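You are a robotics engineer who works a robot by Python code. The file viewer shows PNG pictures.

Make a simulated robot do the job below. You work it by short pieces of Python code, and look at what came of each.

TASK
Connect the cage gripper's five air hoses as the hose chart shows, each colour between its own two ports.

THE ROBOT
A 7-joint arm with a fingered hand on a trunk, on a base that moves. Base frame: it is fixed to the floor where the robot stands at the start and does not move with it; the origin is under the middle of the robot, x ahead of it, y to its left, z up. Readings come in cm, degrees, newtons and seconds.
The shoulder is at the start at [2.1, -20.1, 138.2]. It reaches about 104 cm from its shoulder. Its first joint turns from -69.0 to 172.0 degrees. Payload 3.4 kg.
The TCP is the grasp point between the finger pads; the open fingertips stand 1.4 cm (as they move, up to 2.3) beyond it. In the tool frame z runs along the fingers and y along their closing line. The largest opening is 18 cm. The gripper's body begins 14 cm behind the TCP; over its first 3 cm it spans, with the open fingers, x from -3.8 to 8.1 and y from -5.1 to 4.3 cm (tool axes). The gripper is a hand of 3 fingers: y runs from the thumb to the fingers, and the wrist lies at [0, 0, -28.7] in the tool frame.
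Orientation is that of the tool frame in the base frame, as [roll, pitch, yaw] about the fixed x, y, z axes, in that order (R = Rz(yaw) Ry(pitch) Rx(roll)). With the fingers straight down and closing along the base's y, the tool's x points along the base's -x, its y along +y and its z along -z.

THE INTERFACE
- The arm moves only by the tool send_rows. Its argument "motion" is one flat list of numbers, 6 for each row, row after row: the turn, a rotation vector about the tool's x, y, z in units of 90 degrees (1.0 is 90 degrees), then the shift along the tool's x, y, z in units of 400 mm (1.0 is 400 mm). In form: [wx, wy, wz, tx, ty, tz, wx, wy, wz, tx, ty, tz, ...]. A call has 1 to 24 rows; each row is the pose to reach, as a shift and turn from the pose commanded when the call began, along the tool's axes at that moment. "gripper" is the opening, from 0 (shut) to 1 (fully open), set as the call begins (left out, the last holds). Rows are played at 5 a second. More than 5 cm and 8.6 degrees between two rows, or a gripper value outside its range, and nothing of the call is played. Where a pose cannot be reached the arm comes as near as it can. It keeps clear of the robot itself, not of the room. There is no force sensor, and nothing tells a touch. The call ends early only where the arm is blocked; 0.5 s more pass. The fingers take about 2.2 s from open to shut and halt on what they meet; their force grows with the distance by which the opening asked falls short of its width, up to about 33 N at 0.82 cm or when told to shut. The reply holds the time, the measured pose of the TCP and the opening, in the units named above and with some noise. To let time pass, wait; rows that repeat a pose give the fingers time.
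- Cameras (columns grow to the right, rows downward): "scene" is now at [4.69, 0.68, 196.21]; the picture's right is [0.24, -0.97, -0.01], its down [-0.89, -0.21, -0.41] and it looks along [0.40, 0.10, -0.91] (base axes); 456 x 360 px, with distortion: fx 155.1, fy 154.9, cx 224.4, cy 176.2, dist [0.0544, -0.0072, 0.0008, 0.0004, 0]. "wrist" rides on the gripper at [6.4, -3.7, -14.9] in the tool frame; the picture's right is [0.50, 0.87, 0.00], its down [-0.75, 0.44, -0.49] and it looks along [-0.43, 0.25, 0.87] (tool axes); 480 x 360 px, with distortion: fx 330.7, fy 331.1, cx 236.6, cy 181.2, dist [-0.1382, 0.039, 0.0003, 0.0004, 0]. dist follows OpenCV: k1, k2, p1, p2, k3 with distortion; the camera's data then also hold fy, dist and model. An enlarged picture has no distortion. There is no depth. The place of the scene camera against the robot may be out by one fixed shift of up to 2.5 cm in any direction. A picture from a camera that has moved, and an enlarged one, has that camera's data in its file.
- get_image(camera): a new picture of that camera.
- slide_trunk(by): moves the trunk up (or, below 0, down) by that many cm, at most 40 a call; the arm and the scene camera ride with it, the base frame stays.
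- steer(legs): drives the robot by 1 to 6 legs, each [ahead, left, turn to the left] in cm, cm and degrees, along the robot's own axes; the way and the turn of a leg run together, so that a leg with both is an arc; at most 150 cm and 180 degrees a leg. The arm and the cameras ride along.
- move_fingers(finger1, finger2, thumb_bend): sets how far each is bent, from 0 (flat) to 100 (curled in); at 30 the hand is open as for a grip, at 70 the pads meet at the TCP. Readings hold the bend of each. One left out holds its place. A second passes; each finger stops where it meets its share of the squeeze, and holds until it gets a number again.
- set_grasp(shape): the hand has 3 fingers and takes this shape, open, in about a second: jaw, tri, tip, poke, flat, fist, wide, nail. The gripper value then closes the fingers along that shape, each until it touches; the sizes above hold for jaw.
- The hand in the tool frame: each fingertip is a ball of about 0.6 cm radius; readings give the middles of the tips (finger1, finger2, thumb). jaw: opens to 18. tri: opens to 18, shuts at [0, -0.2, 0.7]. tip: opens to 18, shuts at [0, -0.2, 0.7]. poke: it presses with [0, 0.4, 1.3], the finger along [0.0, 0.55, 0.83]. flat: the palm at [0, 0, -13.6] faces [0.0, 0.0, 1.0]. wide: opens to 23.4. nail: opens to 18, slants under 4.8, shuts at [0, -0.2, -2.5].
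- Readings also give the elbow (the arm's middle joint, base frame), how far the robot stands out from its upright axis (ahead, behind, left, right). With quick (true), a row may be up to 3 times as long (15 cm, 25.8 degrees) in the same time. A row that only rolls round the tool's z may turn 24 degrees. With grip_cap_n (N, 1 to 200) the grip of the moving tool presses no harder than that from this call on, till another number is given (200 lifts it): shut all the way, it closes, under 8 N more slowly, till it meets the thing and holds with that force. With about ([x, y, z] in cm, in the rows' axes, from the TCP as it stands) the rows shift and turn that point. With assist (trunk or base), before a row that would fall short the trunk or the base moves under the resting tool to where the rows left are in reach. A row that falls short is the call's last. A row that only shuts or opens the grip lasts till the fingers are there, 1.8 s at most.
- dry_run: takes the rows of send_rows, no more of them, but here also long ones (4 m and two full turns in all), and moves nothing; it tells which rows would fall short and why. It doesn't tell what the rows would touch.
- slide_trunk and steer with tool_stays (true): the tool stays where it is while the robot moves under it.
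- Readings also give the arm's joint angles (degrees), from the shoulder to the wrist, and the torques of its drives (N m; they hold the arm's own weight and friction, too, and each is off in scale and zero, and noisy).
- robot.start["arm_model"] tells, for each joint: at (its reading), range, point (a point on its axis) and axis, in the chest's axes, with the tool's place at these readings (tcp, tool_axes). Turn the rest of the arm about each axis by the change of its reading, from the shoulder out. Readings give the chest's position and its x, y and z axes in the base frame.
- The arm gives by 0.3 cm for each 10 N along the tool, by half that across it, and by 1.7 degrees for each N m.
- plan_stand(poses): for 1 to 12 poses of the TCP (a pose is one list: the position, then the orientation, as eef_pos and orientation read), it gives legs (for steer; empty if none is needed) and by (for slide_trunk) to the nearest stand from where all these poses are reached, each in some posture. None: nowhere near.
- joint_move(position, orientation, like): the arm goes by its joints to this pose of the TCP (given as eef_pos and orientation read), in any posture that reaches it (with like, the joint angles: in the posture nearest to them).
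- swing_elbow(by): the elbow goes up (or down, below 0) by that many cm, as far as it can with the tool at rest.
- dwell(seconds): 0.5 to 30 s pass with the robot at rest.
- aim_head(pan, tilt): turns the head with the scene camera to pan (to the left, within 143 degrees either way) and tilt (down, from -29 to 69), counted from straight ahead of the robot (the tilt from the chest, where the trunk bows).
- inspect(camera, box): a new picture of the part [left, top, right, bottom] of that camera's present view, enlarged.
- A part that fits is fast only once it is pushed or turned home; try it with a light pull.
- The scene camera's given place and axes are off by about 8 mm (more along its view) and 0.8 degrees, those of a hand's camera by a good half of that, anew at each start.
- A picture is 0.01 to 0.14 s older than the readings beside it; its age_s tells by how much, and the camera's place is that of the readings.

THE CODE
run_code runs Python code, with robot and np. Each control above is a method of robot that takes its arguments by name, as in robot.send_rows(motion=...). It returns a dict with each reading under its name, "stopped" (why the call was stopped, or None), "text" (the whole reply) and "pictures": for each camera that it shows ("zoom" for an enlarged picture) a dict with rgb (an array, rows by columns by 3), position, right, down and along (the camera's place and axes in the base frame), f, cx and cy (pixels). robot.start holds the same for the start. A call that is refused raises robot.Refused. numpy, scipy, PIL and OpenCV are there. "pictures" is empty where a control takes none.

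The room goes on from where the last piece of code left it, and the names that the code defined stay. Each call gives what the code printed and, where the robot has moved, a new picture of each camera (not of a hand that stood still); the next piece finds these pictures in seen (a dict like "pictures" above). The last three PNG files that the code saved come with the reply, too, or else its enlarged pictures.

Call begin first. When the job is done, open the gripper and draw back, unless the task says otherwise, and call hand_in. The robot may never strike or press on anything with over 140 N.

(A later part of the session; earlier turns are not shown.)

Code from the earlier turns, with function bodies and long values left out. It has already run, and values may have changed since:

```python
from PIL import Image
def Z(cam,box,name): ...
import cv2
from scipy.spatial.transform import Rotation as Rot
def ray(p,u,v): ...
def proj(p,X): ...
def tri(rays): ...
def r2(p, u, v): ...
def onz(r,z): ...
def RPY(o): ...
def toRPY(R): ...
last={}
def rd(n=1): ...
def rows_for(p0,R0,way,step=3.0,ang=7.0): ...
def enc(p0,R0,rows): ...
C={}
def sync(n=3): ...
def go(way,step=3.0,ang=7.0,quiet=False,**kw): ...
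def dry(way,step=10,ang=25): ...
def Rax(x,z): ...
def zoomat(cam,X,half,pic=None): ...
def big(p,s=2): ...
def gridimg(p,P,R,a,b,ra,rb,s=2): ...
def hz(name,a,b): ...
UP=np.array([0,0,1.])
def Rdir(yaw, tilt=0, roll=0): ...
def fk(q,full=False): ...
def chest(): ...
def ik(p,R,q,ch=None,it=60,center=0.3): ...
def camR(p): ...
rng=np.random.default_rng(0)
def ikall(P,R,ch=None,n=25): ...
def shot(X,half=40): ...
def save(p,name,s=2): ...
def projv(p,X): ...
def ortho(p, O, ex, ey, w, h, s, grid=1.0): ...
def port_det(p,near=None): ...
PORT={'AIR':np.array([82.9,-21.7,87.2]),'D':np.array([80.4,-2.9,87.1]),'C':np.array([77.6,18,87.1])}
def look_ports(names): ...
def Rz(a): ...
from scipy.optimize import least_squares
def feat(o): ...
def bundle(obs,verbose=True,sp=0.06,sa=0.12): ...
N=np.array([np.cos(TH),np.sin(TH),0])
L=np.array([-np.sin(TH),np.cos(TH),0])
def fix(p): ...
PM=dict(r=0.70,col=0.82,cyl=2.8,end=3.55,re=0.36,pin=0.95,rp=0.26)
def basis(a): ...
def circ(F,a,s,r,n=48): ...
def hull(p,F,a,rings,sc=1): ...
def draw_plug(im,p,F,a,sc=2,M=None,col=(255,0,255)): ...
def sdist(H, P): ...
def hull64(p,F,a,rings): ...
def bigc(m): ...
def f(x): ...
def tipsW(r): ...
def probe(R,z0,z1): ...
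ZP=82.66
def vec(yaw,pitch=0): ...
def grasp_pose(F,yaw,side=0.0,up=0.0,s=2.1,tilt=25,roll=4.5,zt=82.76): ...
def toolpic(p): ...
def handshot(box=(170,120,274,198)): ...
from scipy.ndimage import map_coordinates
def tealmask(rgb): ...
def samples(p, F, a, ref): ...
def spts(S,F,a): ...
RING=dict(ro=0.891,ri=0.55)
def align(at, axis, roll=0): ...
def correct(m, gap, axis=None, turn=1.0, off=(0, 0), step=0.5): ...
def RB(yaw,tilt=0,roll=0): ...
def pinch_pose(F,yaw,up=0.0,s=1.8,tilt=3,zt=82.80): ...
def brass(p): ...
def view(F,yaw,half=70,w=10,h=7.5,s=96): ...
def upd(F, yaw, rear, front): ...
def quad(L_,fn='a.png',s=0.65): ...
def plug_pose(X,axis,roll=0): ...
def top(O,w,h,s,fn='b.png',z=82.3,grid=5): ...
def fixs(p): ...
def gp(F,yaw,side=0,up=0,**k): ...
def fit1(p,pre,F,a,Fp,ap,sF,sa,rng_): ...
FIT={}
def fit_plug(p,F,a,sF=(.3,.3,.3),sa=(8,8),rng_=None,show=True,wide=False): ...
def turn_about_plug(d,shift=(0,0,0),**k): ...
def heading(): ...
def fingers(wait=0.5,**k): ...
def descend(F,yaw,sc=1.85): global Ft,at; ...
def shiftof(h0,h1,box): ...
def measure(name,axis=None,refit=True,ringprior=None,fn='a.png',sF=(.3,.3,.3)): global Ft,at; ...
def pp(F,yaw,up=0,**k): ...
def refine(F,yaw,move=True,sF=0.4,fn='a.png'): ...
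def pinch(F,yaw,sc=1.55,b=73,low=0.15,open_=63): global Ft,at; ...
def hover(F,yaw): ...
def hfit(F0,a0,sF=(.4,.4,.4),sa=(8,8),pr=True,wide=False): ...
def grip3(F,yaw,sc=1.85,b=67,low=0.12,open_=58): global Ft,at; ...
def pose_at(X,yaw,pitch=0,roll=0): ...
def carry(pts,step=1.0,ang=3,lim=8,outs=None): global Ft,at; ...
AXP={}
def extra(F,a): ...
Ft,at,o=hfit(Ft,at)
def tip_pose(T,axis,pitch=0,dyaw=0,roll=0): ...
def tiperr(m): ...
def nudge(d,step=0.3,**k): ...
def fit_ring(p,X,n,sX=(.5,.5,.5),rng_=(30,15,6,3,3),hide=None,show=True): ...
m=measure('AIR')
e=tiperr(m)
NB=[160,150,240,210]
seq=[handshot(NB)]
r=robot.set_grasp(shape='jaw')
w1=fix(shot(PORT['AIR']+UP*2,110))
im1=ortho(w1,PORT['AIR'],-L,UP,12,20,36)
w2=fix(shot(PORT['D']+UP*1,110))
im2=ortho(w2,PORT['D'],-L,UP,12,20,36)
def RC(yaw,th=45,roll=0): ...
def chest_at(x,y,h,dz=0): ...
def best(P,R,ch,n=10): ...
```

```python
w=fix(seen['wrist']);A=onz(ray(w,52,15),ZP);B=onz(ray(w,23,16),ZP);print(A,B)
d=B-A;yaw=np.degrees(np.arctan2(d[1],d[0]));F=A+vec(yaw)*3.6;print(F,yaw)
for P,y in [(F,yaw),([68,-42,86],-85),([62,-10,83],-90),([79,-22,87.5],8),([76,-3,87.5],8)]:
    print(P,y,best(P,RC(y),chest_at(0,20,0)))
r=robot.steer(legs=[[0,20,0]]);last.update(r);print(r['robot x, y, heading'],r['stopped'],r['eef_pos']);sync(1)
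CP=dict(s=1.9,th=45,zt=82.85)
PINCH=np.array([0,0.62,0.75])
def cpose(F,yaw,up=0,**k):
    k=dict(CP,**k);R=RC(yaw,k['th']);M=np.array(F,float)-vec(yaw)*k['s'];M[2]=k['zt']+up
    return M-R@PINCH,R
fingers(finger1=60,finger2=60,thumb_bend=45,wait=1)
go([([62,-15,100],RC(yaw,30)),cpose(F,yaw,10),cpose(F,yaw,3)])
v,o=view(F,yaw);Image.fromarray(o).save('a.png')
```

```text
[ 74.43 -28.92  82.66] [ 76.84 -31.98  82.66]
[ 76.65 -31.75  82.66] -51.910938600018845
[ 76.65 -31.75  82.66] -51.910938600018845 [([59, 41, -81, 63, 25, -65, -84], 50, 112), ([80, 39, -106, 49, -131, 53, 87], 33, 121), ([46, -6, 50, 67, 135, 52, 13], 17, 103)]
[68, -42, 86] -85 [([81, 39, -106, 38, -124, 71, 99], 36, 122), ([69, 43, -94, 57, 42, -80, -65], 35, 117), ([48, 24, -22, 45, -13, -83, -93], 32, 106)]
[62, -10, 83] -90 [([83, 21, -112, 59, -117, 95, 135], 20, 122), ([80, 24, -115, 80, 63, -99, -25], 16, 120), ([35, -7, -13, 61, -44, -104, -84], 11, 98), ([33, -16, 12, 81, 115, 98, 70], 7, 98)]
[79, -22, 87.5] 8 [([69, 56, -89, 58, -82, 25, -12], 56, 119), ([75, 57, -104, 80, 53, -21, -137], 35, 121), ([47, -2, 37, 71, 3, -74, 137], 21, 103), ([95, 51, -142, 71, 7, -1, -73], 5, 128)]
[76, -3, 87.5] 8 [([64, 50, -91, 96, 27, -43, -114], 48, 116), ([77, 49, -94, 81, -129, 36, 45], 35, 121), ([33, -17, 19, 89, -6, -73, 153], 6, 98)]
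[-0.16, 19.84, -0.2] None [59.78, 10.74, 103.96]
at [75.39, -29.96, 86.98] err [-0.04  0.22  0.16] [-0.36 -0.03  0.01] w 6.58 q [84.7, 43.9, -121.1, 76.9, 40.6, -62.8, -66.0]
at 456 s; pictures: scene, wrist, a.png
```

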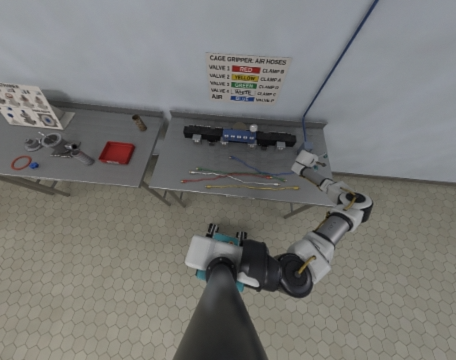

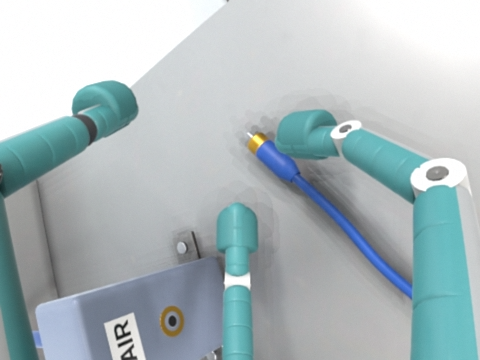

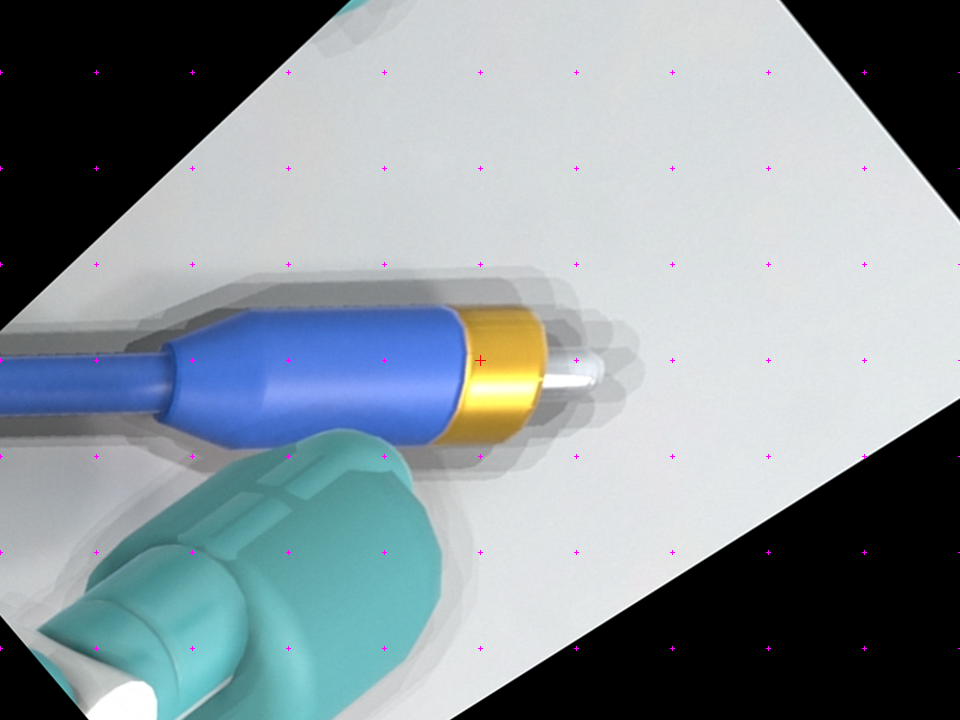

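```python
AXP.clear()
def hover(F,yaw):
    P,R=cpose(F,yaw,3);go((P-np.cross(UP,vec(yaw))*0.6,R),quiet=True)
F,yaw=refine(F+vec(yaw)*0.35,yaw,fn='b.png')
HBOX=[180,104,300,194]
def hfit(F0,a0,sF=(.4,.4,.4),sa=(8,8),pr=True,wide=False):
    hp=toolpic(handshot(HBOX));F1,a1,out=fit_plug(hp,F0,a0,sF=sF,sa=sa,show=False,wide=wide)
    T=np.array(last['fingertips']);d=T-F1;l=np.cross(a1,[0,0,1.]);l/=np.linalg.norm(l);u=np.cross(a1,l)
    if pr: print('  score %.0f'%FIT['score'],'Ft',F1,'yaw %.1f tilt %.1f'%(np.degrees(np.arcsin(-a1[0])),np.degrees(np.arctan2(a1[2],-a1[1]))),'| s',-d@a1,'left',d@l,'up',d@u,'tips',T.ravel())
    return F1,a1,out
def pinchC(F,yaw,sc=1.95,b=69.5,low=0.1,open_=63):
    global Ft,at
    fingers(finger1=open_,finger2=open_)
    go(cpose(F,yaw,1.8),quiet=True);go(cpose(F,yaw,0.6),step=0.7,quiet=True);robot.dwell(seconds=0.5)
    Ft,at,o0=hfit(C['R'].T@(F-C['p']),C['R'].T@vec(yaw),sF=(.3,.3,.3),sa=(3,1))
    a=C['R']@at;a[2]=0;a/=np.linalg.norm(a);l=np.cross(UP,a)
    M=C['R']@(PINCH-Ft);sh=a*(-M@a-sc)-l*(M@l);print('shift',sh,'above',M[2])
    go((C['p']+sh,C['R']),quiet=True);Ft=Ft-C['R'].T@sh
    fingers(finger1=66.5,finger2=66.5);t0=np.array(last['joint torques'])
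    go((C['p']-UP*(0.6+low),C['R']),step=0.25,quiet=True);Ft=Ft+C['R'].T@UP*0.65;print('dtq',np.array(last['joint torques'])-t0,tipsW(last)[:,2])
    Ft,at,o1=hfit(Ft,at,sF=(.2,.2,.2))
    fingers(finger1=b,finger2=b,wait=1);print(last['bend'])
    Ft,at,o2=hfit(Ft-[0,0.2,0.0],at,wide=True)
    return [o1,o2]
outs=pinchC(F,yaw);quad(outs)
```

```text
fit: n 182 inl 167 score 213 sd [0.01 0.   0.02] [0.16 0.29]
F [ 76.73 -31.94  82.66] yaw -50.9 change [-0.14  0.09 -0.  ] 1.0
  score 212 Ft [ 0.23 -0.15  2.97] yaw -0.2 tilt 44.6 | s [ 2.48  2.48 -2.75] left [-1.68  2.08  0.21] up [0.74 0.7  5.82] tips [ 1.91  1.1   0.7  -1.85  1.11  0.73  0.06 -6.2   0.75]
shift [-0.07 -0.27  0.  ] above 1.0198139277337617
dtq [-0.5  -0.42  0.42  0.28 -0.09  0.16  0.12] [82.88 82.9  87.78]
  score 179 Ft [ 0.   -0.6   2.34] yaw -0.5 tilt 44.3 | s [ 2.04  2.16 -2.9 ] left [-1.34  1.26  0.01] up [0.23 0.24 5.05] tips [ 1.33  0.71  0.75 -1.27  0.76  0.66  0.06 -6.2   0.75]
[67.0, 67.0, 45.0]
  score 161 Ft [-0.05 -0.78  2.62] yaw -1.0 tilt 43.4 | s [ 2.1   2.22 -2.66] left [-1.11  0.89  0.02] up [0.43 0.24 5.08] tips [ 1.03  0.48  0.86 -0.98  0.65  0.92  0.06 -6.2   0.75]
at 467 s; pictures: scene, wrist, b.png, a.png
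```

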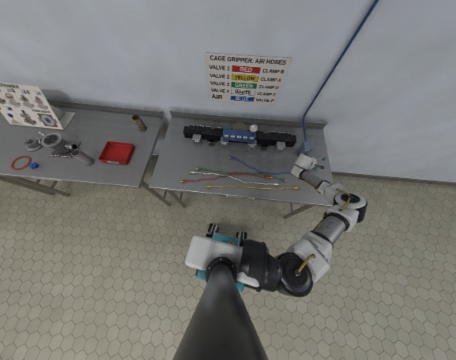

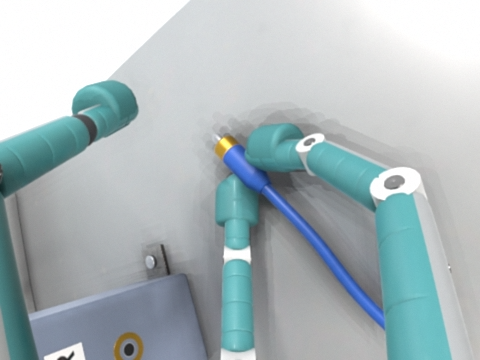

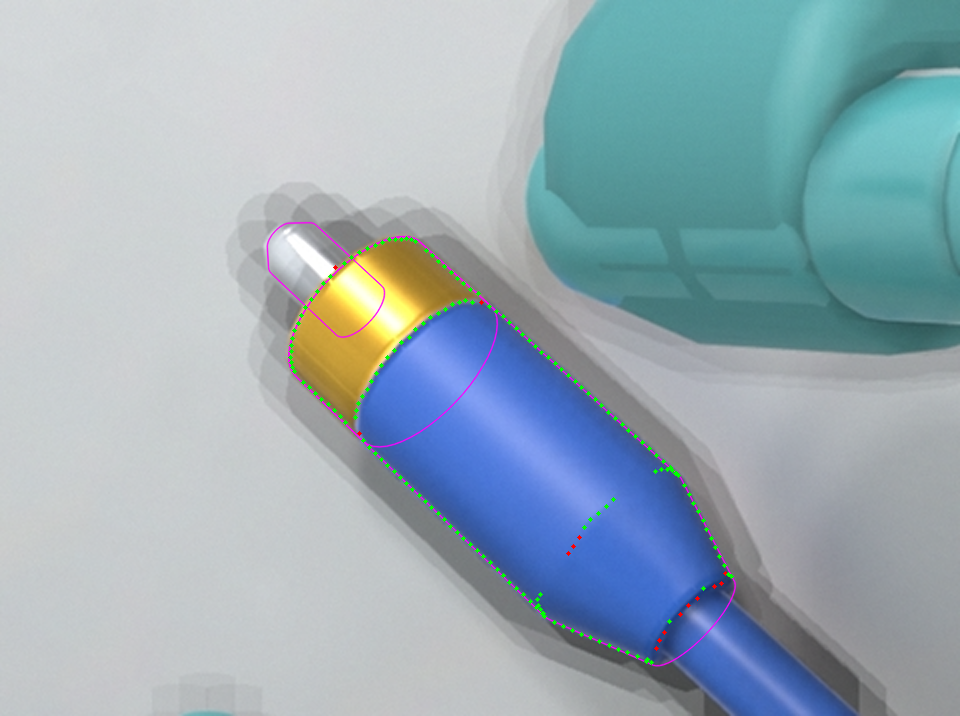

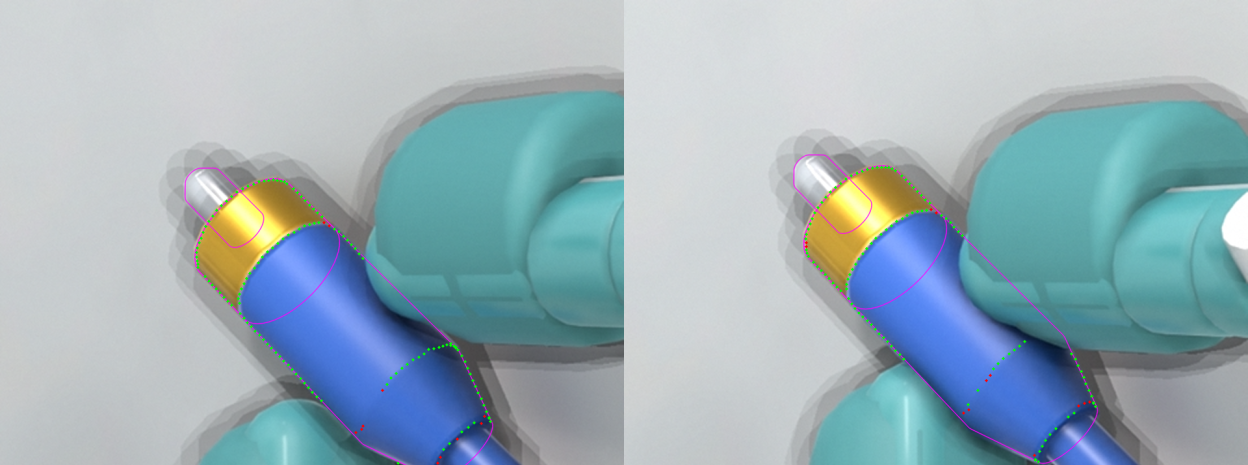

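```python
HBOX=[184,118,296,202]
fingers(finger1=66,finger2=66);fingers(finger1=66.5,finger2=66.5);t0=np.array(last['joint torques']);print(last['fingertips'])
for i in range(2):
    go((C['p']-UP*0.14+vec(yaw)*0.08,C['R']),quiet=True);print('dtq',np.array(last['joint torques'])-t0,tipsW(last)[:,2])
Ft,at,o0=hfit(Ft+[0,0.35,-0.35],at,wide=True)
fingers(finger1=69.5,finger2=69.5,wait=1);Ft,at,o1=hfit(Ft-[0,0.2,0],at,wide=True)
outs=[o0,o1]
for dz in (1.5,2,2):
    go((C['p']+UP*dz,C['R']),step=0.5,quiet=True);last.update(robot.dwell(seconds=1));Ft,at,o=hfit(Ft,at)
    if dz==1.5: outs.append(o)
quad(outs+[o])
```

```text
[[0.48, 0.44, 1.05], [-1.87, -0.02, 1.02], [0.06, -6.2, 0.75]]
dtq [-1.    0.22 -0.15  0.93  0.41  0.44 -0.05] [82.67 83.42 87.68]
dtq [-0.34  0.88  0.2   0.07 -0.03  0.13 -0.05] [82.9  82.66 87.42]
  score 94 Ft [ 0.44 -0.76  2.33] yaw -4.8 tilt 35.8 | s [ 0.92  1.86 -3.44] left [-1.59  3.62  0.94] up [0.72 0.27 4.41] tips [ 1.99 -0.27  1.21 -3.3   0.21  1.03  0.06 -6.2   0.75]
  score 64 Ft [-0.39 -0.5   2.68] yaw -1.6 tilt 36.3 | s [ 2.02  2.   -3.47] left [-1.14  1.04 -0.25] up [0.96 0.76 4.93] tips [ 0.71  0.6   0.71 -1.47  0.63  0.88  0.06 -6.2   0.75]
  score 54 Ft [-0.57  0.09  2.74] yaw 4.4 tilt 48.3 | s [ 2.19  1.67 -2.64] left [-0.83  1.23 -1.35] up [0.55 0.77 5.93] tips [ 0.37  1.04  0.75 -1.73  0.77  0.98  0.06 -6.2   0.75]
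  score 140 Ft [-0.17 -0.15  2.16] yaw -17.2 tilt 43.2 | s [ 1.59  1.88 -3.36] left [-0.96  1.08  2.16] up [ 0.49 -0.06  4.77] tips [ 0.37  1.04  0.75 -1.73  0.77  0.98  0.06 -6.2   0.75]
  score 148 Ft [-0.16 -0.17  2.14] yaw -17.4 tilt 42.2 | s [ 1.59  1.87 -3.45] left [-0.9   1.08  2.14] up [ 0.53 -0.06  4.68] tips [ 0.32  1.    0.71 -1.73  0.77  0.98  0.06 -6.2   0.75]
at 482 s; pictures: scene, wrist, a.png
```

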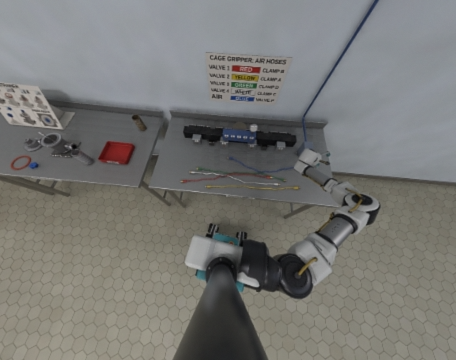

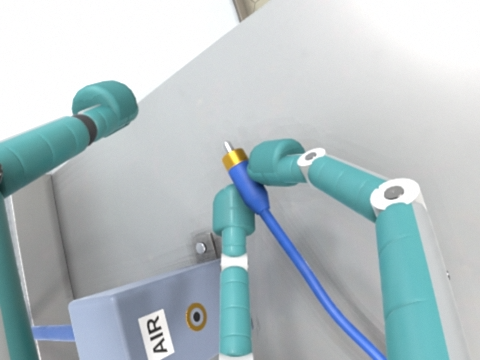

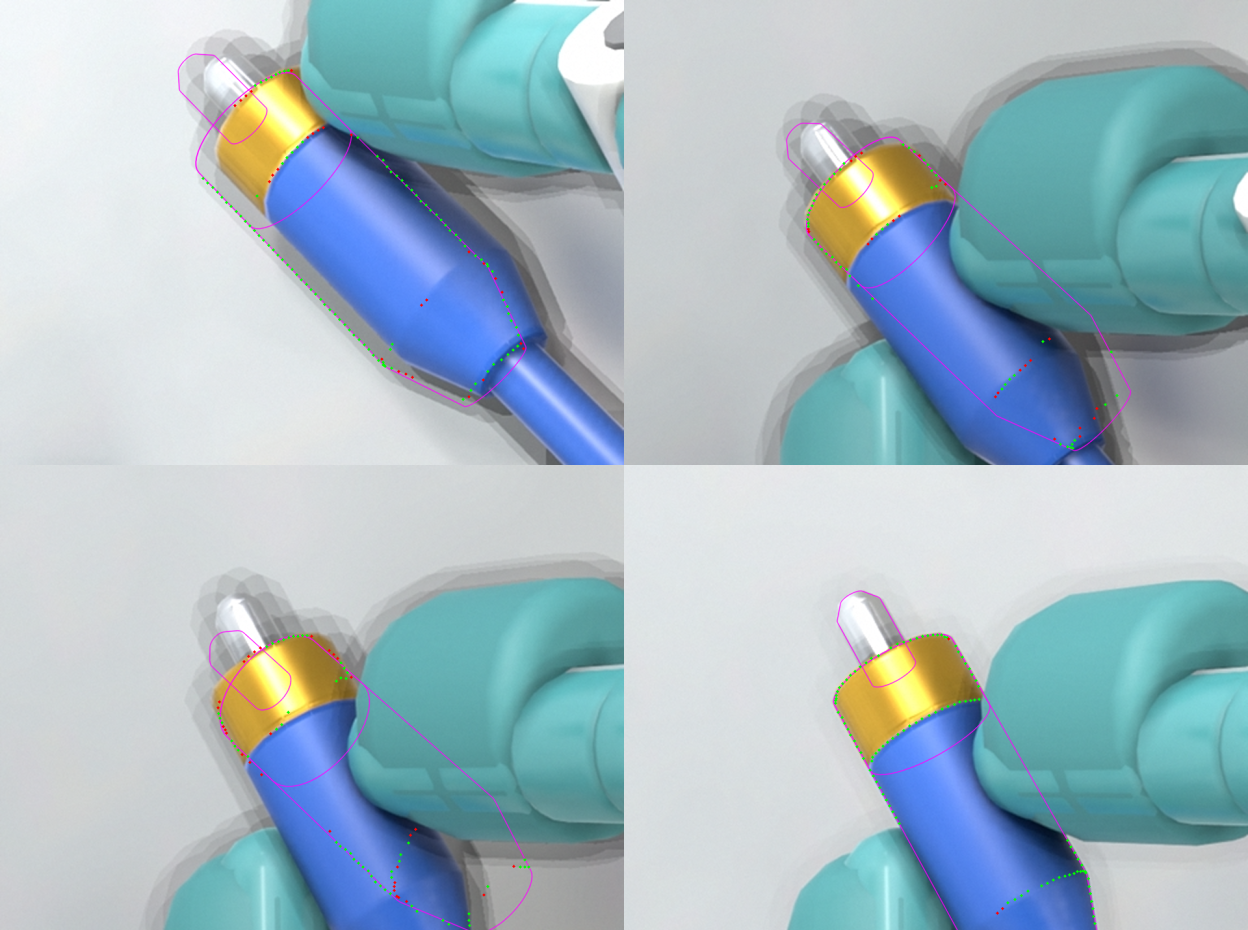

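```python
def log(n,dt=0.5):
    prev=None
    for i in range(n):
        r=robot.dwell(seconds=dt);last.update(r)
        cur=(r['bend'],r['fingertips'])
        if cur!=prev: print('   t',r['t'],*cur)
        prev=cur
log(4)
go((C['p']-UP*5.0,C['R']),step=0.7,quiet=True);print(last['fingertips']);log(3)
r=robot.move_fingers(finger1=60,finger2=60);print('open',r['t'],r['fingertips']);log(8)
go((C['p']+UP*4,C['R']),step=1,quiet=True)
for b in (66,66.5,68,66):
    r=robot.move_fingers(finger1=b,finger2=b);print('to',b,r['t'],r['fingertips']);log(5)
```

```text
t 483.0 [69.0, 64.0, 45.0] [[0.32, 1.0, 0.71], [-1.73, 0.77, 0.98], [0.06, -6.2, 0.75]]
[[0.32, 1.0, 0.71], [-1.73, 0.77, 0.98], [0.06, -6.2, 0.75]]
   t 487.1 [69.0, 64.0, 45.0] [[0.32, 1.0, 0.71], [-1.71, 0.77, 0.98], [0.06, -6.2, 0.75]]
open 489.4 [[1.59, 1.57, 1.06], [-1.23, 1.03, 1.11], [0.06, -6.2, 0.75]]
   t 490.2 [60.0, 59.0, 45.0] [[2.24, 1.99, 0.54], [-2.56, 1.45, 1.02], [0.06, -6.2, 0.75]]
   t 490.7 [65.0, 60.0, 45.0] [[0.98, 1.52, 0.88], [-2.63, 1.33, 1.0], [0.06, -6.2, 0.75]]
   t 491.4 [59.0, 60.0, 45.0] [[2.49, 1.96, 0.61], [-2.48, 1.15, 1.03], [0.06, -6.2, 0.75]]
   t 491.9 [66.0, 60.0, 45.0] [[0.91, 1.47, 0.93], [-2.48, 1.15, 1.03], [0.06, -6.2, 0.75]]
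   t 492.5 [59.0, 60.0, 45.0] [[2.43, 1.99, 0.5], [-2.48, 1.15, 1.03], [0.06, -6.2, 0.75]]
   t 493.0 [64.0, 60.0, 45.0] [[1.44, 1.34, 0.88], [-2.48, 1.15, 1.03], [0.06, -6.2, 0.75]]
   t 493.5 [65.0, 60.0, 45.0] [[1.16, 2.02, 0.3], [-2.48, 1.15, 1.03], [0.06, -6.2, 0.75]]
   t 494.0 [57.0, 60.0, 45.0] [[3.1, 1.39, 0.76], [-2.48, 1.15, 1.03], [0.06, -6.2, 0.75]]
to 66 496.4 [[1.22, 0.81, 0.69], [-1.38, 0.82, 0.69], [0.06, -6.2, 0.75]]
   t 496.9 [66.0, 66.0, 45.0] [[1.22, 0.81, 0.69], [-1.38, 0.82, 0.69], [0.06, -6.2, 0.75]]
to 66.5 499.8 [[1.22, 0.81, 0.69], [-1.38, 0.82, 0.69], [0.06, -6.2, 0.75]]
   t 500.3 [66.0, 66.0, 45.0] [[1.22, 0.81, 0.69], [-1.38, 0.82, 0.69], [0.06, -6.2, 0.75]]
to 68 503.2 [[1.01, 0.5, 0.75], [-0.97, 0.57, 0.75], [0.06, -6.2, 0.75]]
   t 503.7 [68.0, 68.0, 45.0] [[1.01, 0.5, 0.75], [-0.97, 0.57, 0.75], [0.06, -6.2, 0.75]]
to 66 506.6 [[1.33, 0.8, 0.69], [-1.34, 0.82, 0.72], [0.06, -6.2, 0.75]]
   t 507.1 [66.0, 66.0, 45.0] [[1.33, 0.8, 0.69], [-1.34, 0.82, 0.72], [0.06, -6.2, 0.75]]
at 509 s; pictures: scene, wrist
```

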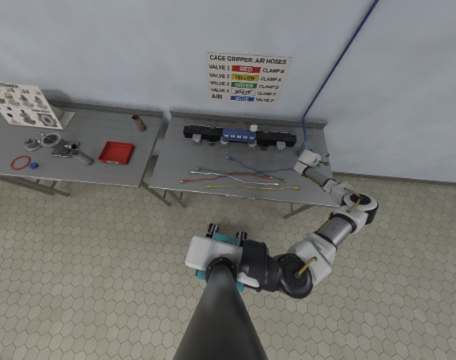

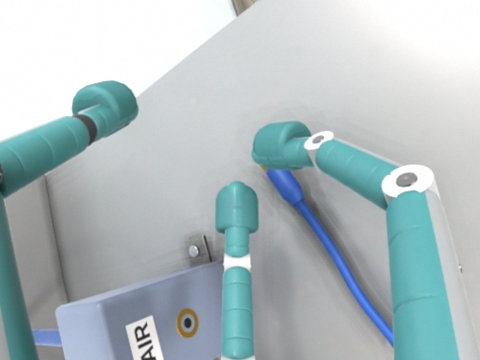

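```python
fingers(finger1=60,finger2=60)
w=fix(seen['wrist']);A=onz(ray(w,300,203),ZP);B=onz(ray(w,266,165),ZP)
d=B-A;yaw=np.degrees(np.arctan2(d[1],d[0]));F=A+vec(yaw)*3.55;print(F,yaw)
F,yaw=refine(F,yaw,fn='b.png')
HBOX=[184,114,304,204]
def pinchC(F,yaw,sc=1.9,b=69.5,up=0.18,open_=63):
    global Ft,at
    fingers(finger1=open_,finger2=open_)
    go(cpose(F,yaw,1.8),quiet=True);go(cpose(F,yaw,0.6),step=0.7,quiet=True)
    fingers(finger1=65.5,finger2=65.5) if False else robot.dwell(seconds=0.5)
    Ft,at,o0=hfit(C['R'].T@(F-C['p']),C['R'].T@vec(yaw),sF=(.3,.3,.3),sa=(3,1))
    a=C['R']@at;a[2]=0;a/=np.linalg.norm(a);l=np.cross(UP,a)
    M=C['R']@(PINCH-Ft);sh=a*(-M@a-sc)-l*(M@l);print('shift',sh,'above',M[2])
    go((C['p']+sh,C['R']),quiet=True);Ft=Ft-C['R'].T@sh
    fingers(finger1=66.5,finger2=66.5);t0=np.array(last['joint torques'])
    dz=0.72
    go((C['p']-UP*dz,C['R']),step=0.25,quiet=True);Ft=Ft+C['R'].T@UP*dz;last.update(robot.dwell(seconds=0.5));print('dtq',np.array(last['joint torques'])-t0,tipsW(last)[:,2])
    Ft,at,o1=hfit(Ft,at,sF=(.2,.2,.2))
    r=robot.move_fingers(finger1=b,finger2=b);print(r['bend'],r['fingertips']);log(4)
    Ft,at,o2=hfit(Ft-[0,0.2,-0.1],at,wide=True)
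    return [o1,o2]
outs=pinchC(F,yaw)
for dz in (1.5,1.5):
    go((C['p']+UP*dz,C['R']),step=0.3,quiet=True);print(last['fingertips']);log(2);Ft,at,o=hfit(Ft,at);outs.append(o)
quad(outs)
```

```text
[ 77.25 -31.33  82.66] -54.775405604783344
fit: n 181 inl 171 score 218 sd [0.01 0.   0.02] [0.18 0.34]
F [ 76.9  -31.55  82.64] yaw -61.5 change [-0.35 -0.21 -0.02] -6.8
  score 219 Ft [ 0.11 -0.3   3.05] yaw -0.4 tilt 44.4 | s [ 2.69  2.73 -2.6 ] left [-1.83  2.01  0.11] up [0.75 0.7  5.77] tips [ 1.93  1.11  0.64 -1.91  1.14  0.64  0.06 -6.2   0.75]
shift [ 0.09 -0.38  0.  ] above 0.9754339455001405
dtq [ 0.13  0.44  0.15  0.15  0.07  0.06 -0.13] [82.82 82.74 87.66]
  score 180 Ft [ 0.01 -0.55  2.21] yaw -0.3 tilt 44.4 | s [ 2.04  2.04 -3.01] left [-1.42  1.28 -0.01] up [0.2  0.12 5.  ] tips [ 1.42  0.77  0.64 -1.28  0.81  0.7   0.06 -6.2   0.75]
[67.0, 69.0, 45.0] [[1.07, 0.48, 0.83], [-0.89, 0.28, 0.7], [0.06, -6.2, 0.75]]
   t 521.2 [67.0, 70.0, 45.0] [[1.08, 0.79, 0.79], [-0.81, 0.24, 0.63], [0.06, -6.2, 0.75]]
   t 521.7 [72.0, 66.0, 45.0] [[0.45, -0.62, 0.62], [-1.25, 0.93, 1.05], [0.06, -6.2, 0.75]]
   t 522.6 [69.0, 69.0, 45.0] [[0.66, 0.41, 0.65], [-0.72, 0.47, 0.75], [0.06, -6.2, 0.75]]
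   t 523.1 [69.0, 69.0, 45.0] [[0.6, 0.52, 0.7], [-0.85, 0.49, 0.57], [0.06, -6.2, 0.75]]
  score 10 Ft [-0.01 -0.06  2.25] yaw -5.2 tilt 53.1 | s [ 1.52  1.74 -2.49] left [-0.69  0.75  0.84] up [0.55 0.48 5.75] tips [ 0.6   0.52  0.7  -0.85  0.49  0.57  0.06 -6.2   0.75]
[[0.6, 0.52, 0.7], [-0.85, 0.49, 0.57], [0.06, -6.2, 0.75]]
   t 525.1 [69.0, 69.0, 45.0] [[0.6, 0.52, 0.7], [-0.85, 0.49, 0.57], [0.06, -6.2, 0.75]]
  score 5 Ft [0.24 0.08 2.4 ] yaw -6.4 tilt 56.9 | s [ 1.62  1.87 -2.01] left [-0.44  0.99  1.45] up [0.65 0.5  6.01] tips [ 0.6   0.52  0.7  -0.85  0.49  0.57  0.06 -6.2   0.75]
[[0.6, 0.52, 0.7], [-0.85, 0.49, 0.57], [0.06, -6.2, 0.75]]
   t 527.4 [69.0, 69.0, 45.0] [[0.6, 0.52, 0.7], [-0.85, 0.49, 0.57], [0.06, -6.2, 0.75]]
  score 2 Ft [0.21 0.22 2.3 ] yaw -7.5 tilt 56.1 | s [ 1.43  1.71 -2.26] left [-0.44  0.97  1.62] up [0.74 0.56 5.99] tips [ 0.6   0.52  0.7  -0.85  0.49  0.57  0.06 -6.2   0.75]
at 528 s; pictures: scene, wrist, b.png, a.png
```

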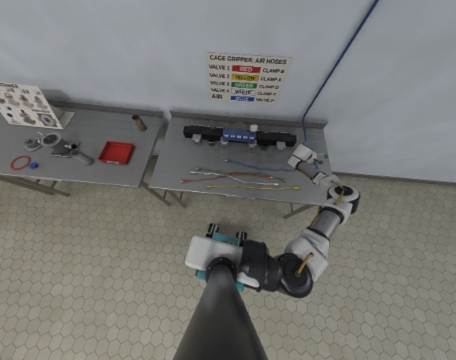

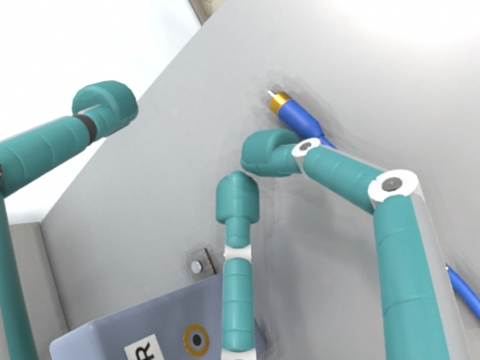

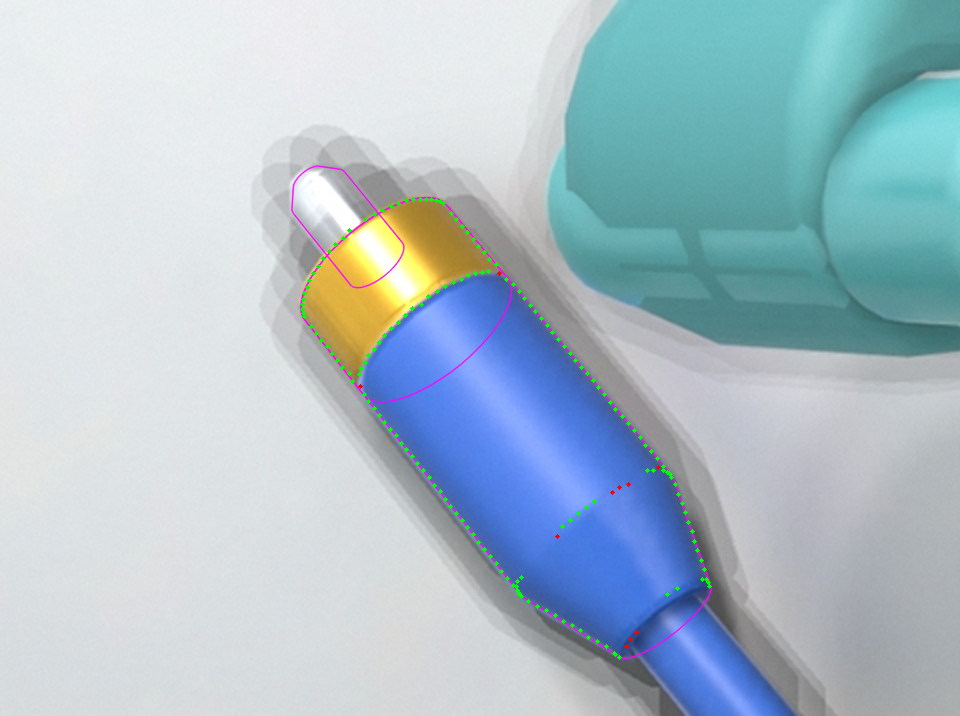

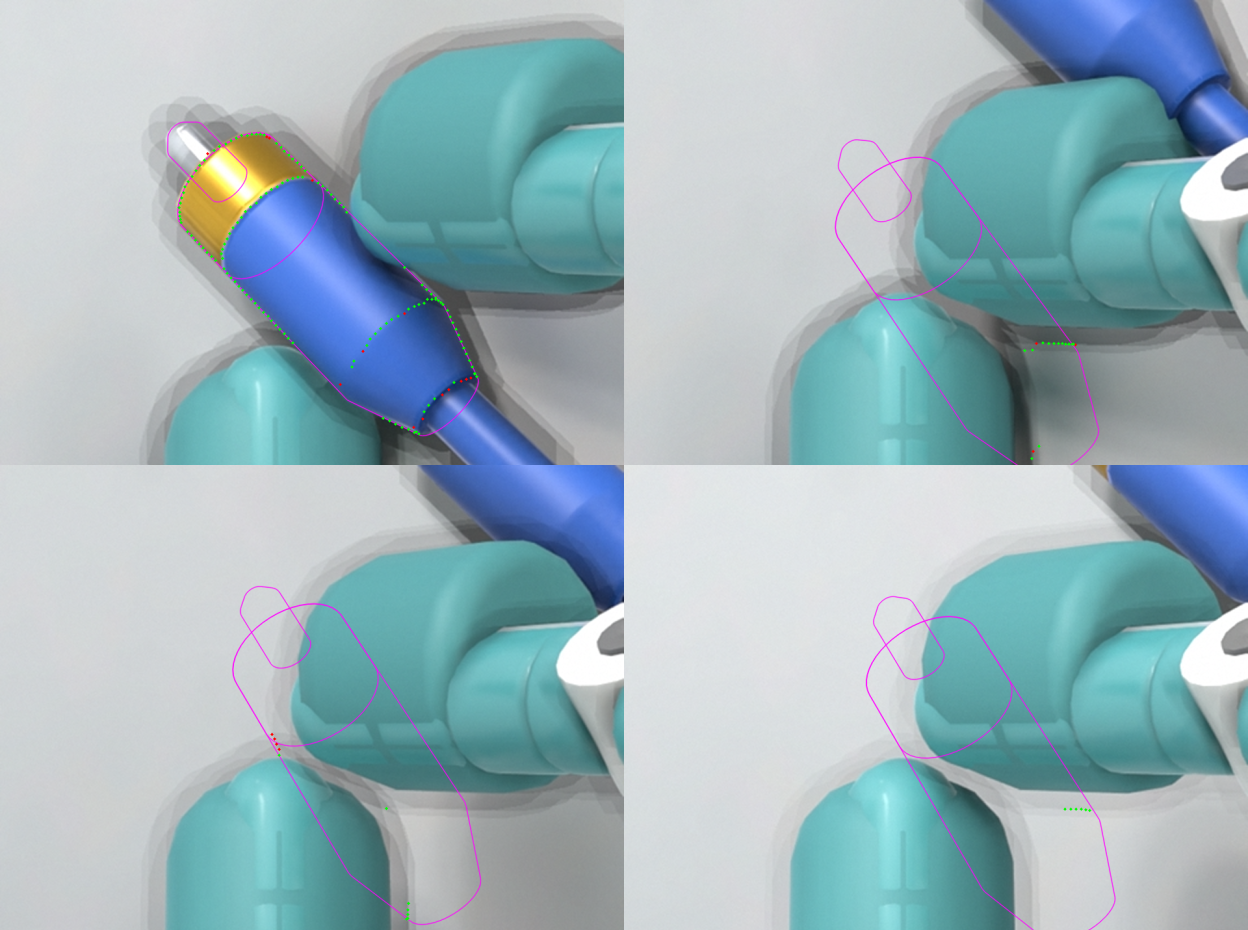

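```python
w=fix(seen['wrist']);A=onz(ray(w,322,140),ZP);B=onz(ray(w,277,99),ZP)
d=B-A;yaw=np.degrees(np.arctan2(d[1],d[0]));F=B;print(F,yaw)
go((C['p']+UP*4,C['R']),quiet=True)
last.update(robot.set_grasp(shape='jaw'))
def apose(F,yaw,up=0,s=1.5,zt=82.9):
    R=Rdir(yaw,0);M=np.array(F,float)-vec(yaw)*s;M[2]=zt+up
    return M-R@np.array([0,-0.4,0.75]),R
def hover(F,yaw): go(apose(F,yaw,3),quiet=True)
go([apose(F-[3,0,0],yaw,12)],gripper=0.22)
go(apose(F,yaw,6),quiet=True)
F,yaw=refine(F,yaw)
z=top([65,-25],60,50,14);
```

```text
[ 74.49 -33.63  82.66] -64.44538766231842
at [71.57, -31.68, 95.77] err [0.36 0.42 0.12] [-0.   -0.    0.35] w 3.84 q [88.7, 31.2, -91.4, 24.6, 91.3, -86.9, -32.7]
STOP None [-2.71  0.21  6.07] [-0.04  0.09  0.35]
t: 534.7
eef_pos: [71.5, -31.89, 95.72]
orientation: [-179.9, 0.0, 115.9]
grip_width: 3.84
shape: jaw
bend: [61.0, 61.0, 61.0]
fingertips: [[2.35, 1.3, 0.77], [-2.32, 1.33, 0.82], [0.02, -2.61, 0.6]]
joint angles: [88.6, 31.9, -91.3, 25.7, 91.1, -86.8, -32.2]
joint torques: [26.03, 0.86, 2.35, -1.97, -0.85, 0.01, -0.16]
elbow: [36.69, -17.47, 126.82]
out of reach, approached as far as the arm can: row 1 (row 1: the arm is stretched; short by 2.3 cm and 0.0 degrees)
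joints allow a turn about the tool's z of: [210.0, -140.0]
trunk travel left (down, up): [-39.2, 15.0]
robot x, y, heading: [0.31,
Traceback (most recent call last):
  File "code66", line 11, in <module>
    go(apose(F,yaw,6),quiet=True)
    ~~^^^^^^^^^^^^^^^^^^^^^^^^^^^
  File "code6", line 39, in go
    print('STOP',r['stopped'],e,ea); print(r['text'][:600]); sync(); raise RuntimeError('move ended short')
                                                                     ^^^^^^^^^^^^^^^^^^^^^^^^^^^^^^^^^^^^^^
RuntimeError: move ended short
at 536 s; pictures: scene, wrist
```

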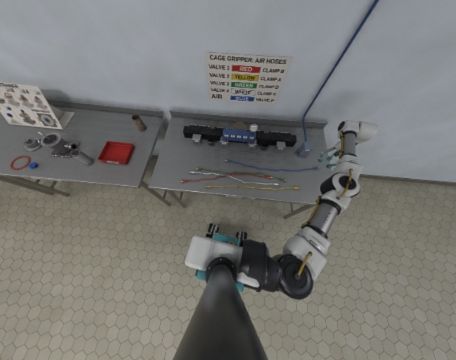

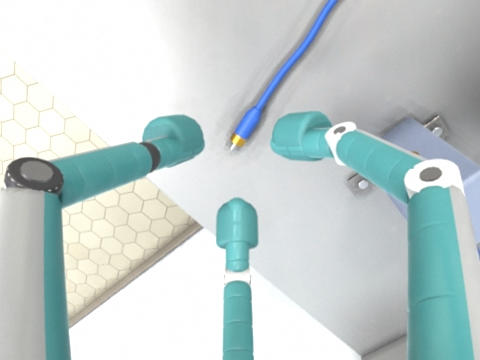

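```python
def drive(x,y,h,**k):
    r=robot.dwell(seconds=0.5);x0,y0,h0=r['robot x, y, heading'];d=Rz(-h0)@np.array([x-x0,y-y0,0])
    if abs(h-h0)>2 and np.linalg.norm(d)>1: legs=[[float(d[0]),float(d[1]),0],[0,0,float(h-h0)]]
    else: legs=[[float(d[0]),float(d[1]),float(h-h0) if abs(h-h0)>2 else 0]]
    r=robot.steer(legs=legs,**k);last.update(r);print('base',r['robot x, y, heading'],r['stopped'],'tcp',r['eef_pos']);sync(1)
go(([60,-18,104],Rdir(yaw,0)),quiet=True)
drive(8,3,0)
go([apose(F-[3,0,0],yaw,12)],gripper=0.22)
go(apose(F,yaw,6),quiet=True)
F,yaw=refine(F,yaw)
z=top([65,-25],60,50,14);
```

```text
base [7.77, 3.72, 0.1] None tcp [67.3, -33.18, 104.35]
at [70.93, -31.69, 95.8] err [-0.28  0.41  0.15] [-0.27 -0.13  0.05] w 3.84 q [85.9, 51.9, -88.7, 89.0, 86.4, -87.3, 11.6]
fit: n 174 inl 165 score 209 sd [0.01 0.01 0.02] [0.12 0.32]
F [ 74.66 -33.58  82.62] yaw -64.5 change [ 0.17  0.05 -0.04] -0.0
at 546 s; pictures: scene, wrist, a.png, b.png
```

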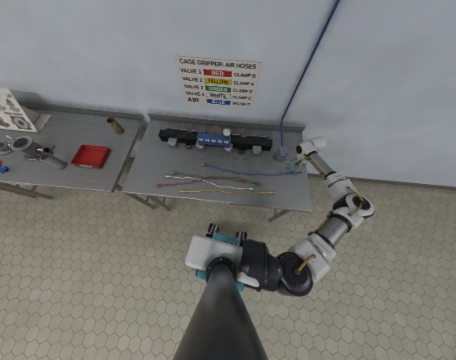

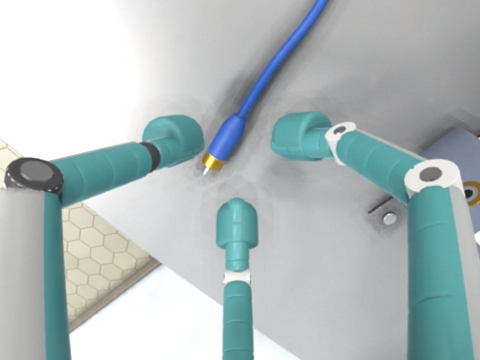

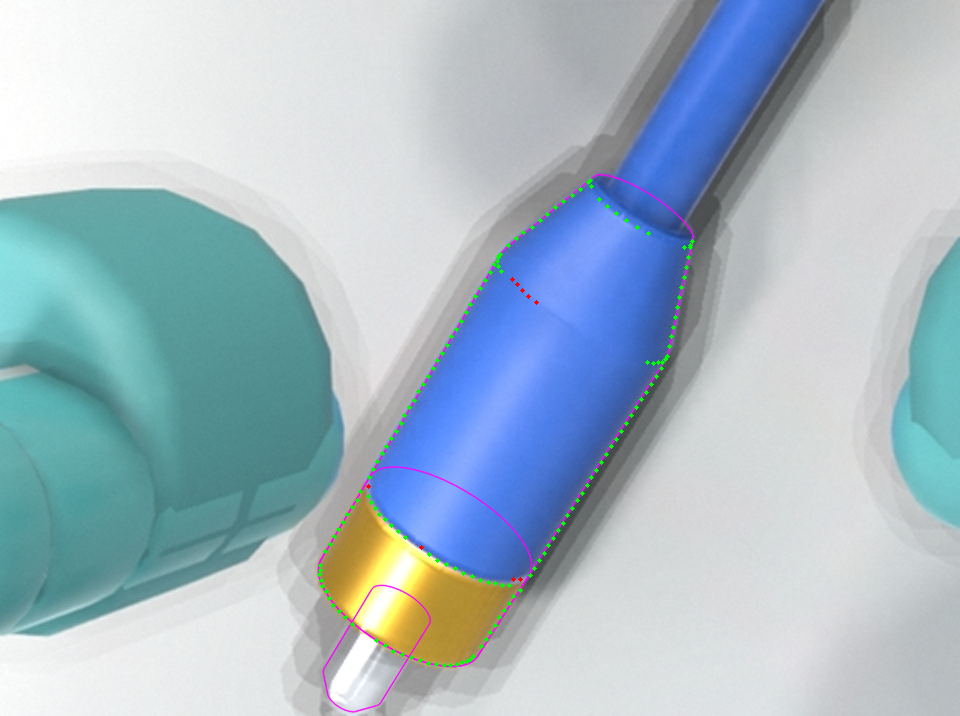

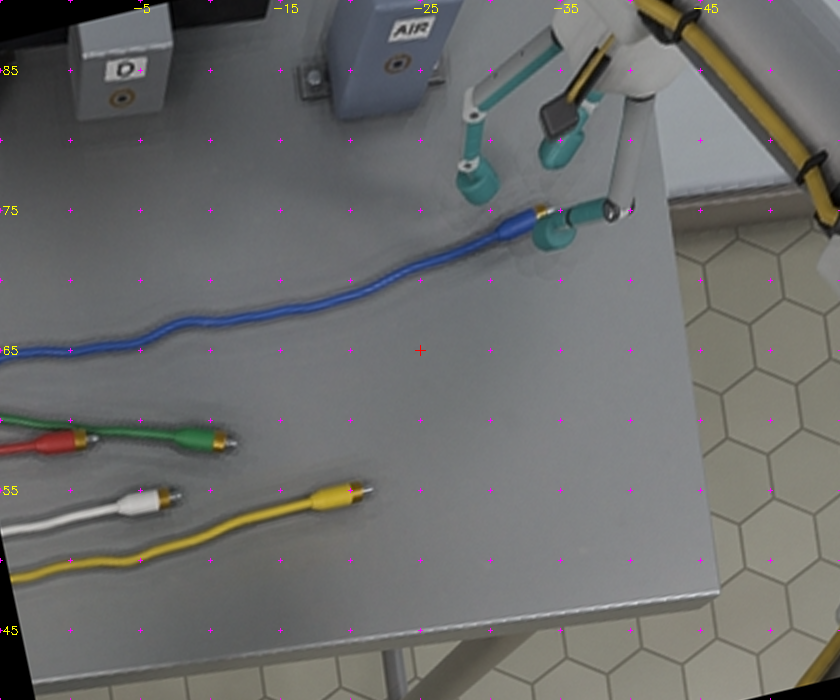

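```python
def go(way,step=3.0,ang=7.0,quiet=False,blend=0.5,**kw):
    if isinstance(way,tuple): way=[way]
    rows=rows_for(C['p'],C['R'],way,step,ang)
    while rows:
        ch,rows=rows[:24],rows[24:]
        r=robot.send_rows(motion=enc(C['p'],C['R'],ch),**kw); last.update(r)
        C['p'],C['R']=ch[-1]
        e=np.array(r['eef_pos'])-C['p']; ea=Rot.from_matrix(RPY(r['orientation'])@C['R'].T).as_rotvec()
        if r['stopped'] or np.linalg.norm(e)>1.5:
            print('STOP',r['stopped'],e,np.degrees(ea)); print(r['text'][:800]); sync(1); raise RuntimeError('move ended short')
        C['p']=C['p']+blend*e;C['R']=Rot.from_rotvec(blend*ea).as_matrix()@C['R']
    if not quiet: print('at',r['eef_pos'],'err',e,np.degrees(ea),'w',r['grip_width'],'q',r['joint angles'])
    return r
HBOX=[176,118,296,208]
def hfit(F0,a0,sF=(.4,.4,.4),sa=(8,8),pr=True,wide=False):
    hp=toolpic(handshot(HBOX));F1,a1,out=fit_plug(hp,F0,a0,sF=sF,sa=sa,show=False,wide=wide)
    T=np.array(last['fingertips']);d=T-F1;aw=C['R']@a1;B=np.array(basis(aw))@C['R']
    if pr: print('  score %.0f'%FIT['score'],'Ft',F1,'at',a1,'head',np.degrees([np.arctan2(aw[1],aw[0]),np.arcsin(aw[2])]),'| s',-d@B[0],'left',d@B[1],'up',d@B[2],'tips',T.ravel())
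    return F1,a1,out
go(apose(F,yaw,2),quiet=True);go(apose(F,yaw,1),quiet=True);go(apose(F,yaw,0.4),quiet=True);go(apose(F,yaw,0.0));print(tipsW(last)[:,2])
Ft,at,o0=hfit(C['R'].T@(F-C['p']),C['R'].T@vec(yaw),wide=True)
r=robot.send_rows(motion=[0]*6,gripper=0,grip_cap_n=12);print(r['bend'],r['fingertips']);log(4)
Ft,at,o1=hfit(Ft,at,wide=True)
go((C['p']+UP*1.0,C['R']),step=0.3,quiet=True);print(last['fingertips']);log(2);Ft,at,o2=hfit(Ft,at)
quad([o0,o1,o2])
```

```text
at [74.34, -31.98, 83.55] err [-0.03  0.07 -0.1 ] [-0.27 -0.13  0.09] w 3.84 q [77.3, 43.6, -92.6, 73.5, 83.1, -75.7, 5.6]
[82.77 82.74 82.95]
  score 214 Ft [-1.81 -0.59  0.85] at [-1.    0.    0.03] head [-64.29  -1.45] | s [ 4.15 -0.52  1.84] left [ 1.9   1.92 -2.01] up [-0.03  0.05  0.2 ] tips [ 2.35  1.3   0.77 -2.32  1.33  0.82  0.02 -2.61  0.6 ]
[70.0, 70.0, 66.0] [[0.59, 0.73, 0.44], [-0.4, 0.57, 0.55], [-0.02, -1.41, 0.72]]
   t 550.8 [70.0, 70.0, 66.0] [[0.52, 0.65, 0.51], [-0.4, 0.57, 0.55], [-0.02, -1.41, 0.72]]
  score 121 Ft [-1.95 -0.41  0.84] at [-1.   -0.04 -0.03] head [-67.01   1.67] | s [2.5  1.58 1.88] left [ 0.95  0.91 -1.09] up [0.4  0.34 0.17] tips [ 0.52  0.65  0.51 -0.4   0.57  0.55 -0.02 -1.41  0.72]
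[[0.52, 0.65, 0.51], [-0.4, 0.57, 0.55], [-0.02, -1.41, 0.72]]
   t 554.0 [70.0, 70.0, 66.0] [[0.52, 0.65, 0.51], [-0.4, 0.57, 0.55], [-0.02, -1.41, 0.72]]
  score 123 Ft [-2.04 -0.38  0.97] at [-1.   -0.04 -0.05] head [-67.     2.87] | s [2.57 1.65 1.95] left [ 0.91  0.87 -1.12] up [0.58 0.5  0.34] tips [ 0.52  0.65  0.51 -0.4   0.57  0.55 -0.02 -1.41  0.72]
at 554 s; pictures: scene, wrist, a.png
```

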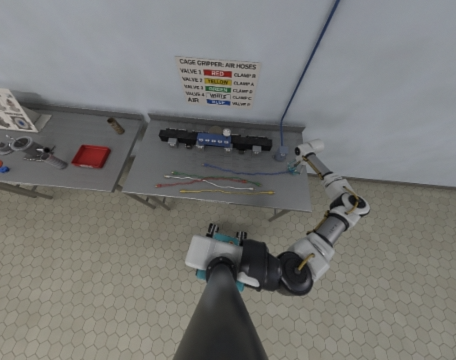

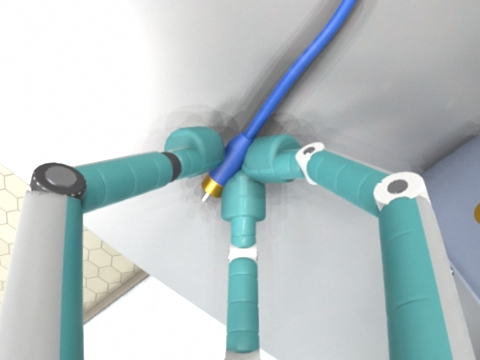

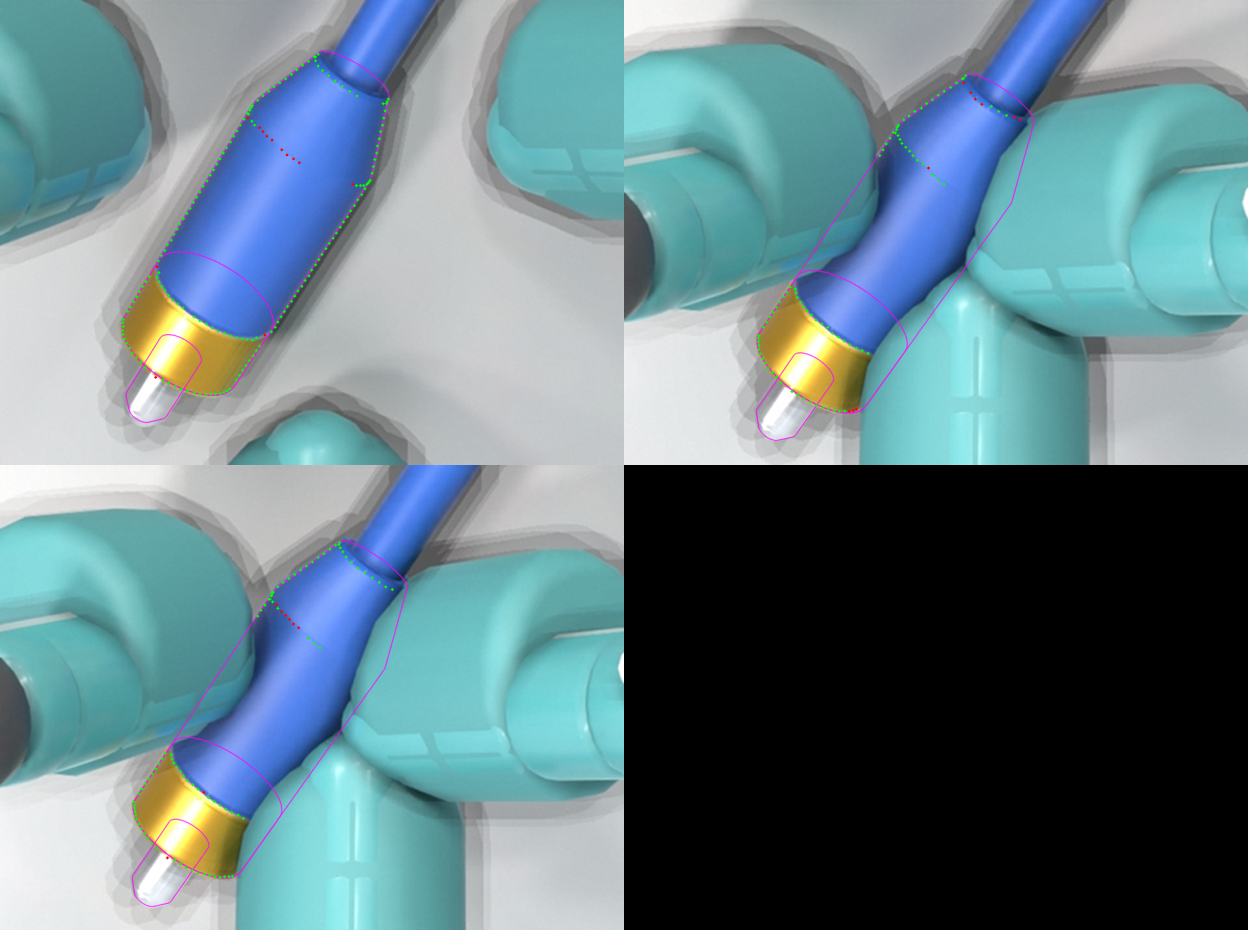

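```python
def hold_pose(X,yaw):
    a=C['R']@at;h=np.degrees(np.arctan2(a[1],a[0]));R=Rz(yaw-h)@C['R'];return np.array(X,float)-R@Ft,R
for X,y in [([73,-39,83.4],-78),([71,-46,83.4],-86),([70,-52,83.2],-88)]:
    go(hold_pose(X,y),step=1.0,ang=3,quiet=True);Ft,at,o=hfit(Ft,at)
go(hold_pose([70,-52,82.0],-88),step=0.5,quiet=True)
r=robot.send_rows(motion=[0]*6,gripper=0.25);last.update(r);robot.dwell(seconds=1)
go((C['p']+UP*4,C['R']),step=1,quiet=True)
z=top([65,-25],70,50,13);
```

```text
score 126 Ft [-2.04 -0.38  0.98] at [-1.   -0.04 -0.04] head [-78.06   2.58] | s [2.58 1.66 1.96] left [ 0.91  0.87 -1.12] up [0.58 0.5  0.35] tips [ 0.52  0.65  0.51 -0.4   0.57  0.55 -0.02 -1.41  0.72]
  score 129 Ft [-1.78 -0.46  0.56] at [-1.   -0.04 -0.  ] head [-85.81   0.04] | s [2.34 1.42 1.72] left [ 1.01  0.97 -1.02] up [ 0.05  0.01 -0.16] tips [ 0.52  0.65  0.51 -0.4   0.57  0.55 -0.02 -1.41  0.72]
  score 125 Ft [-1.78 -0.46  0.57] at [-1.   -0.04  0.01] head [-87.89  -0.57] | s [2.34 1.41 1.72] left [ 1.02  0.97 -1.02] up [ 0.04  0.   -0.16] tips [ 0.52  0.65  0.51 -0.4   0.57  0.55 -0.02 -1.41  0.72]
at 567 s; pictures: scene, wrist, b.png
```

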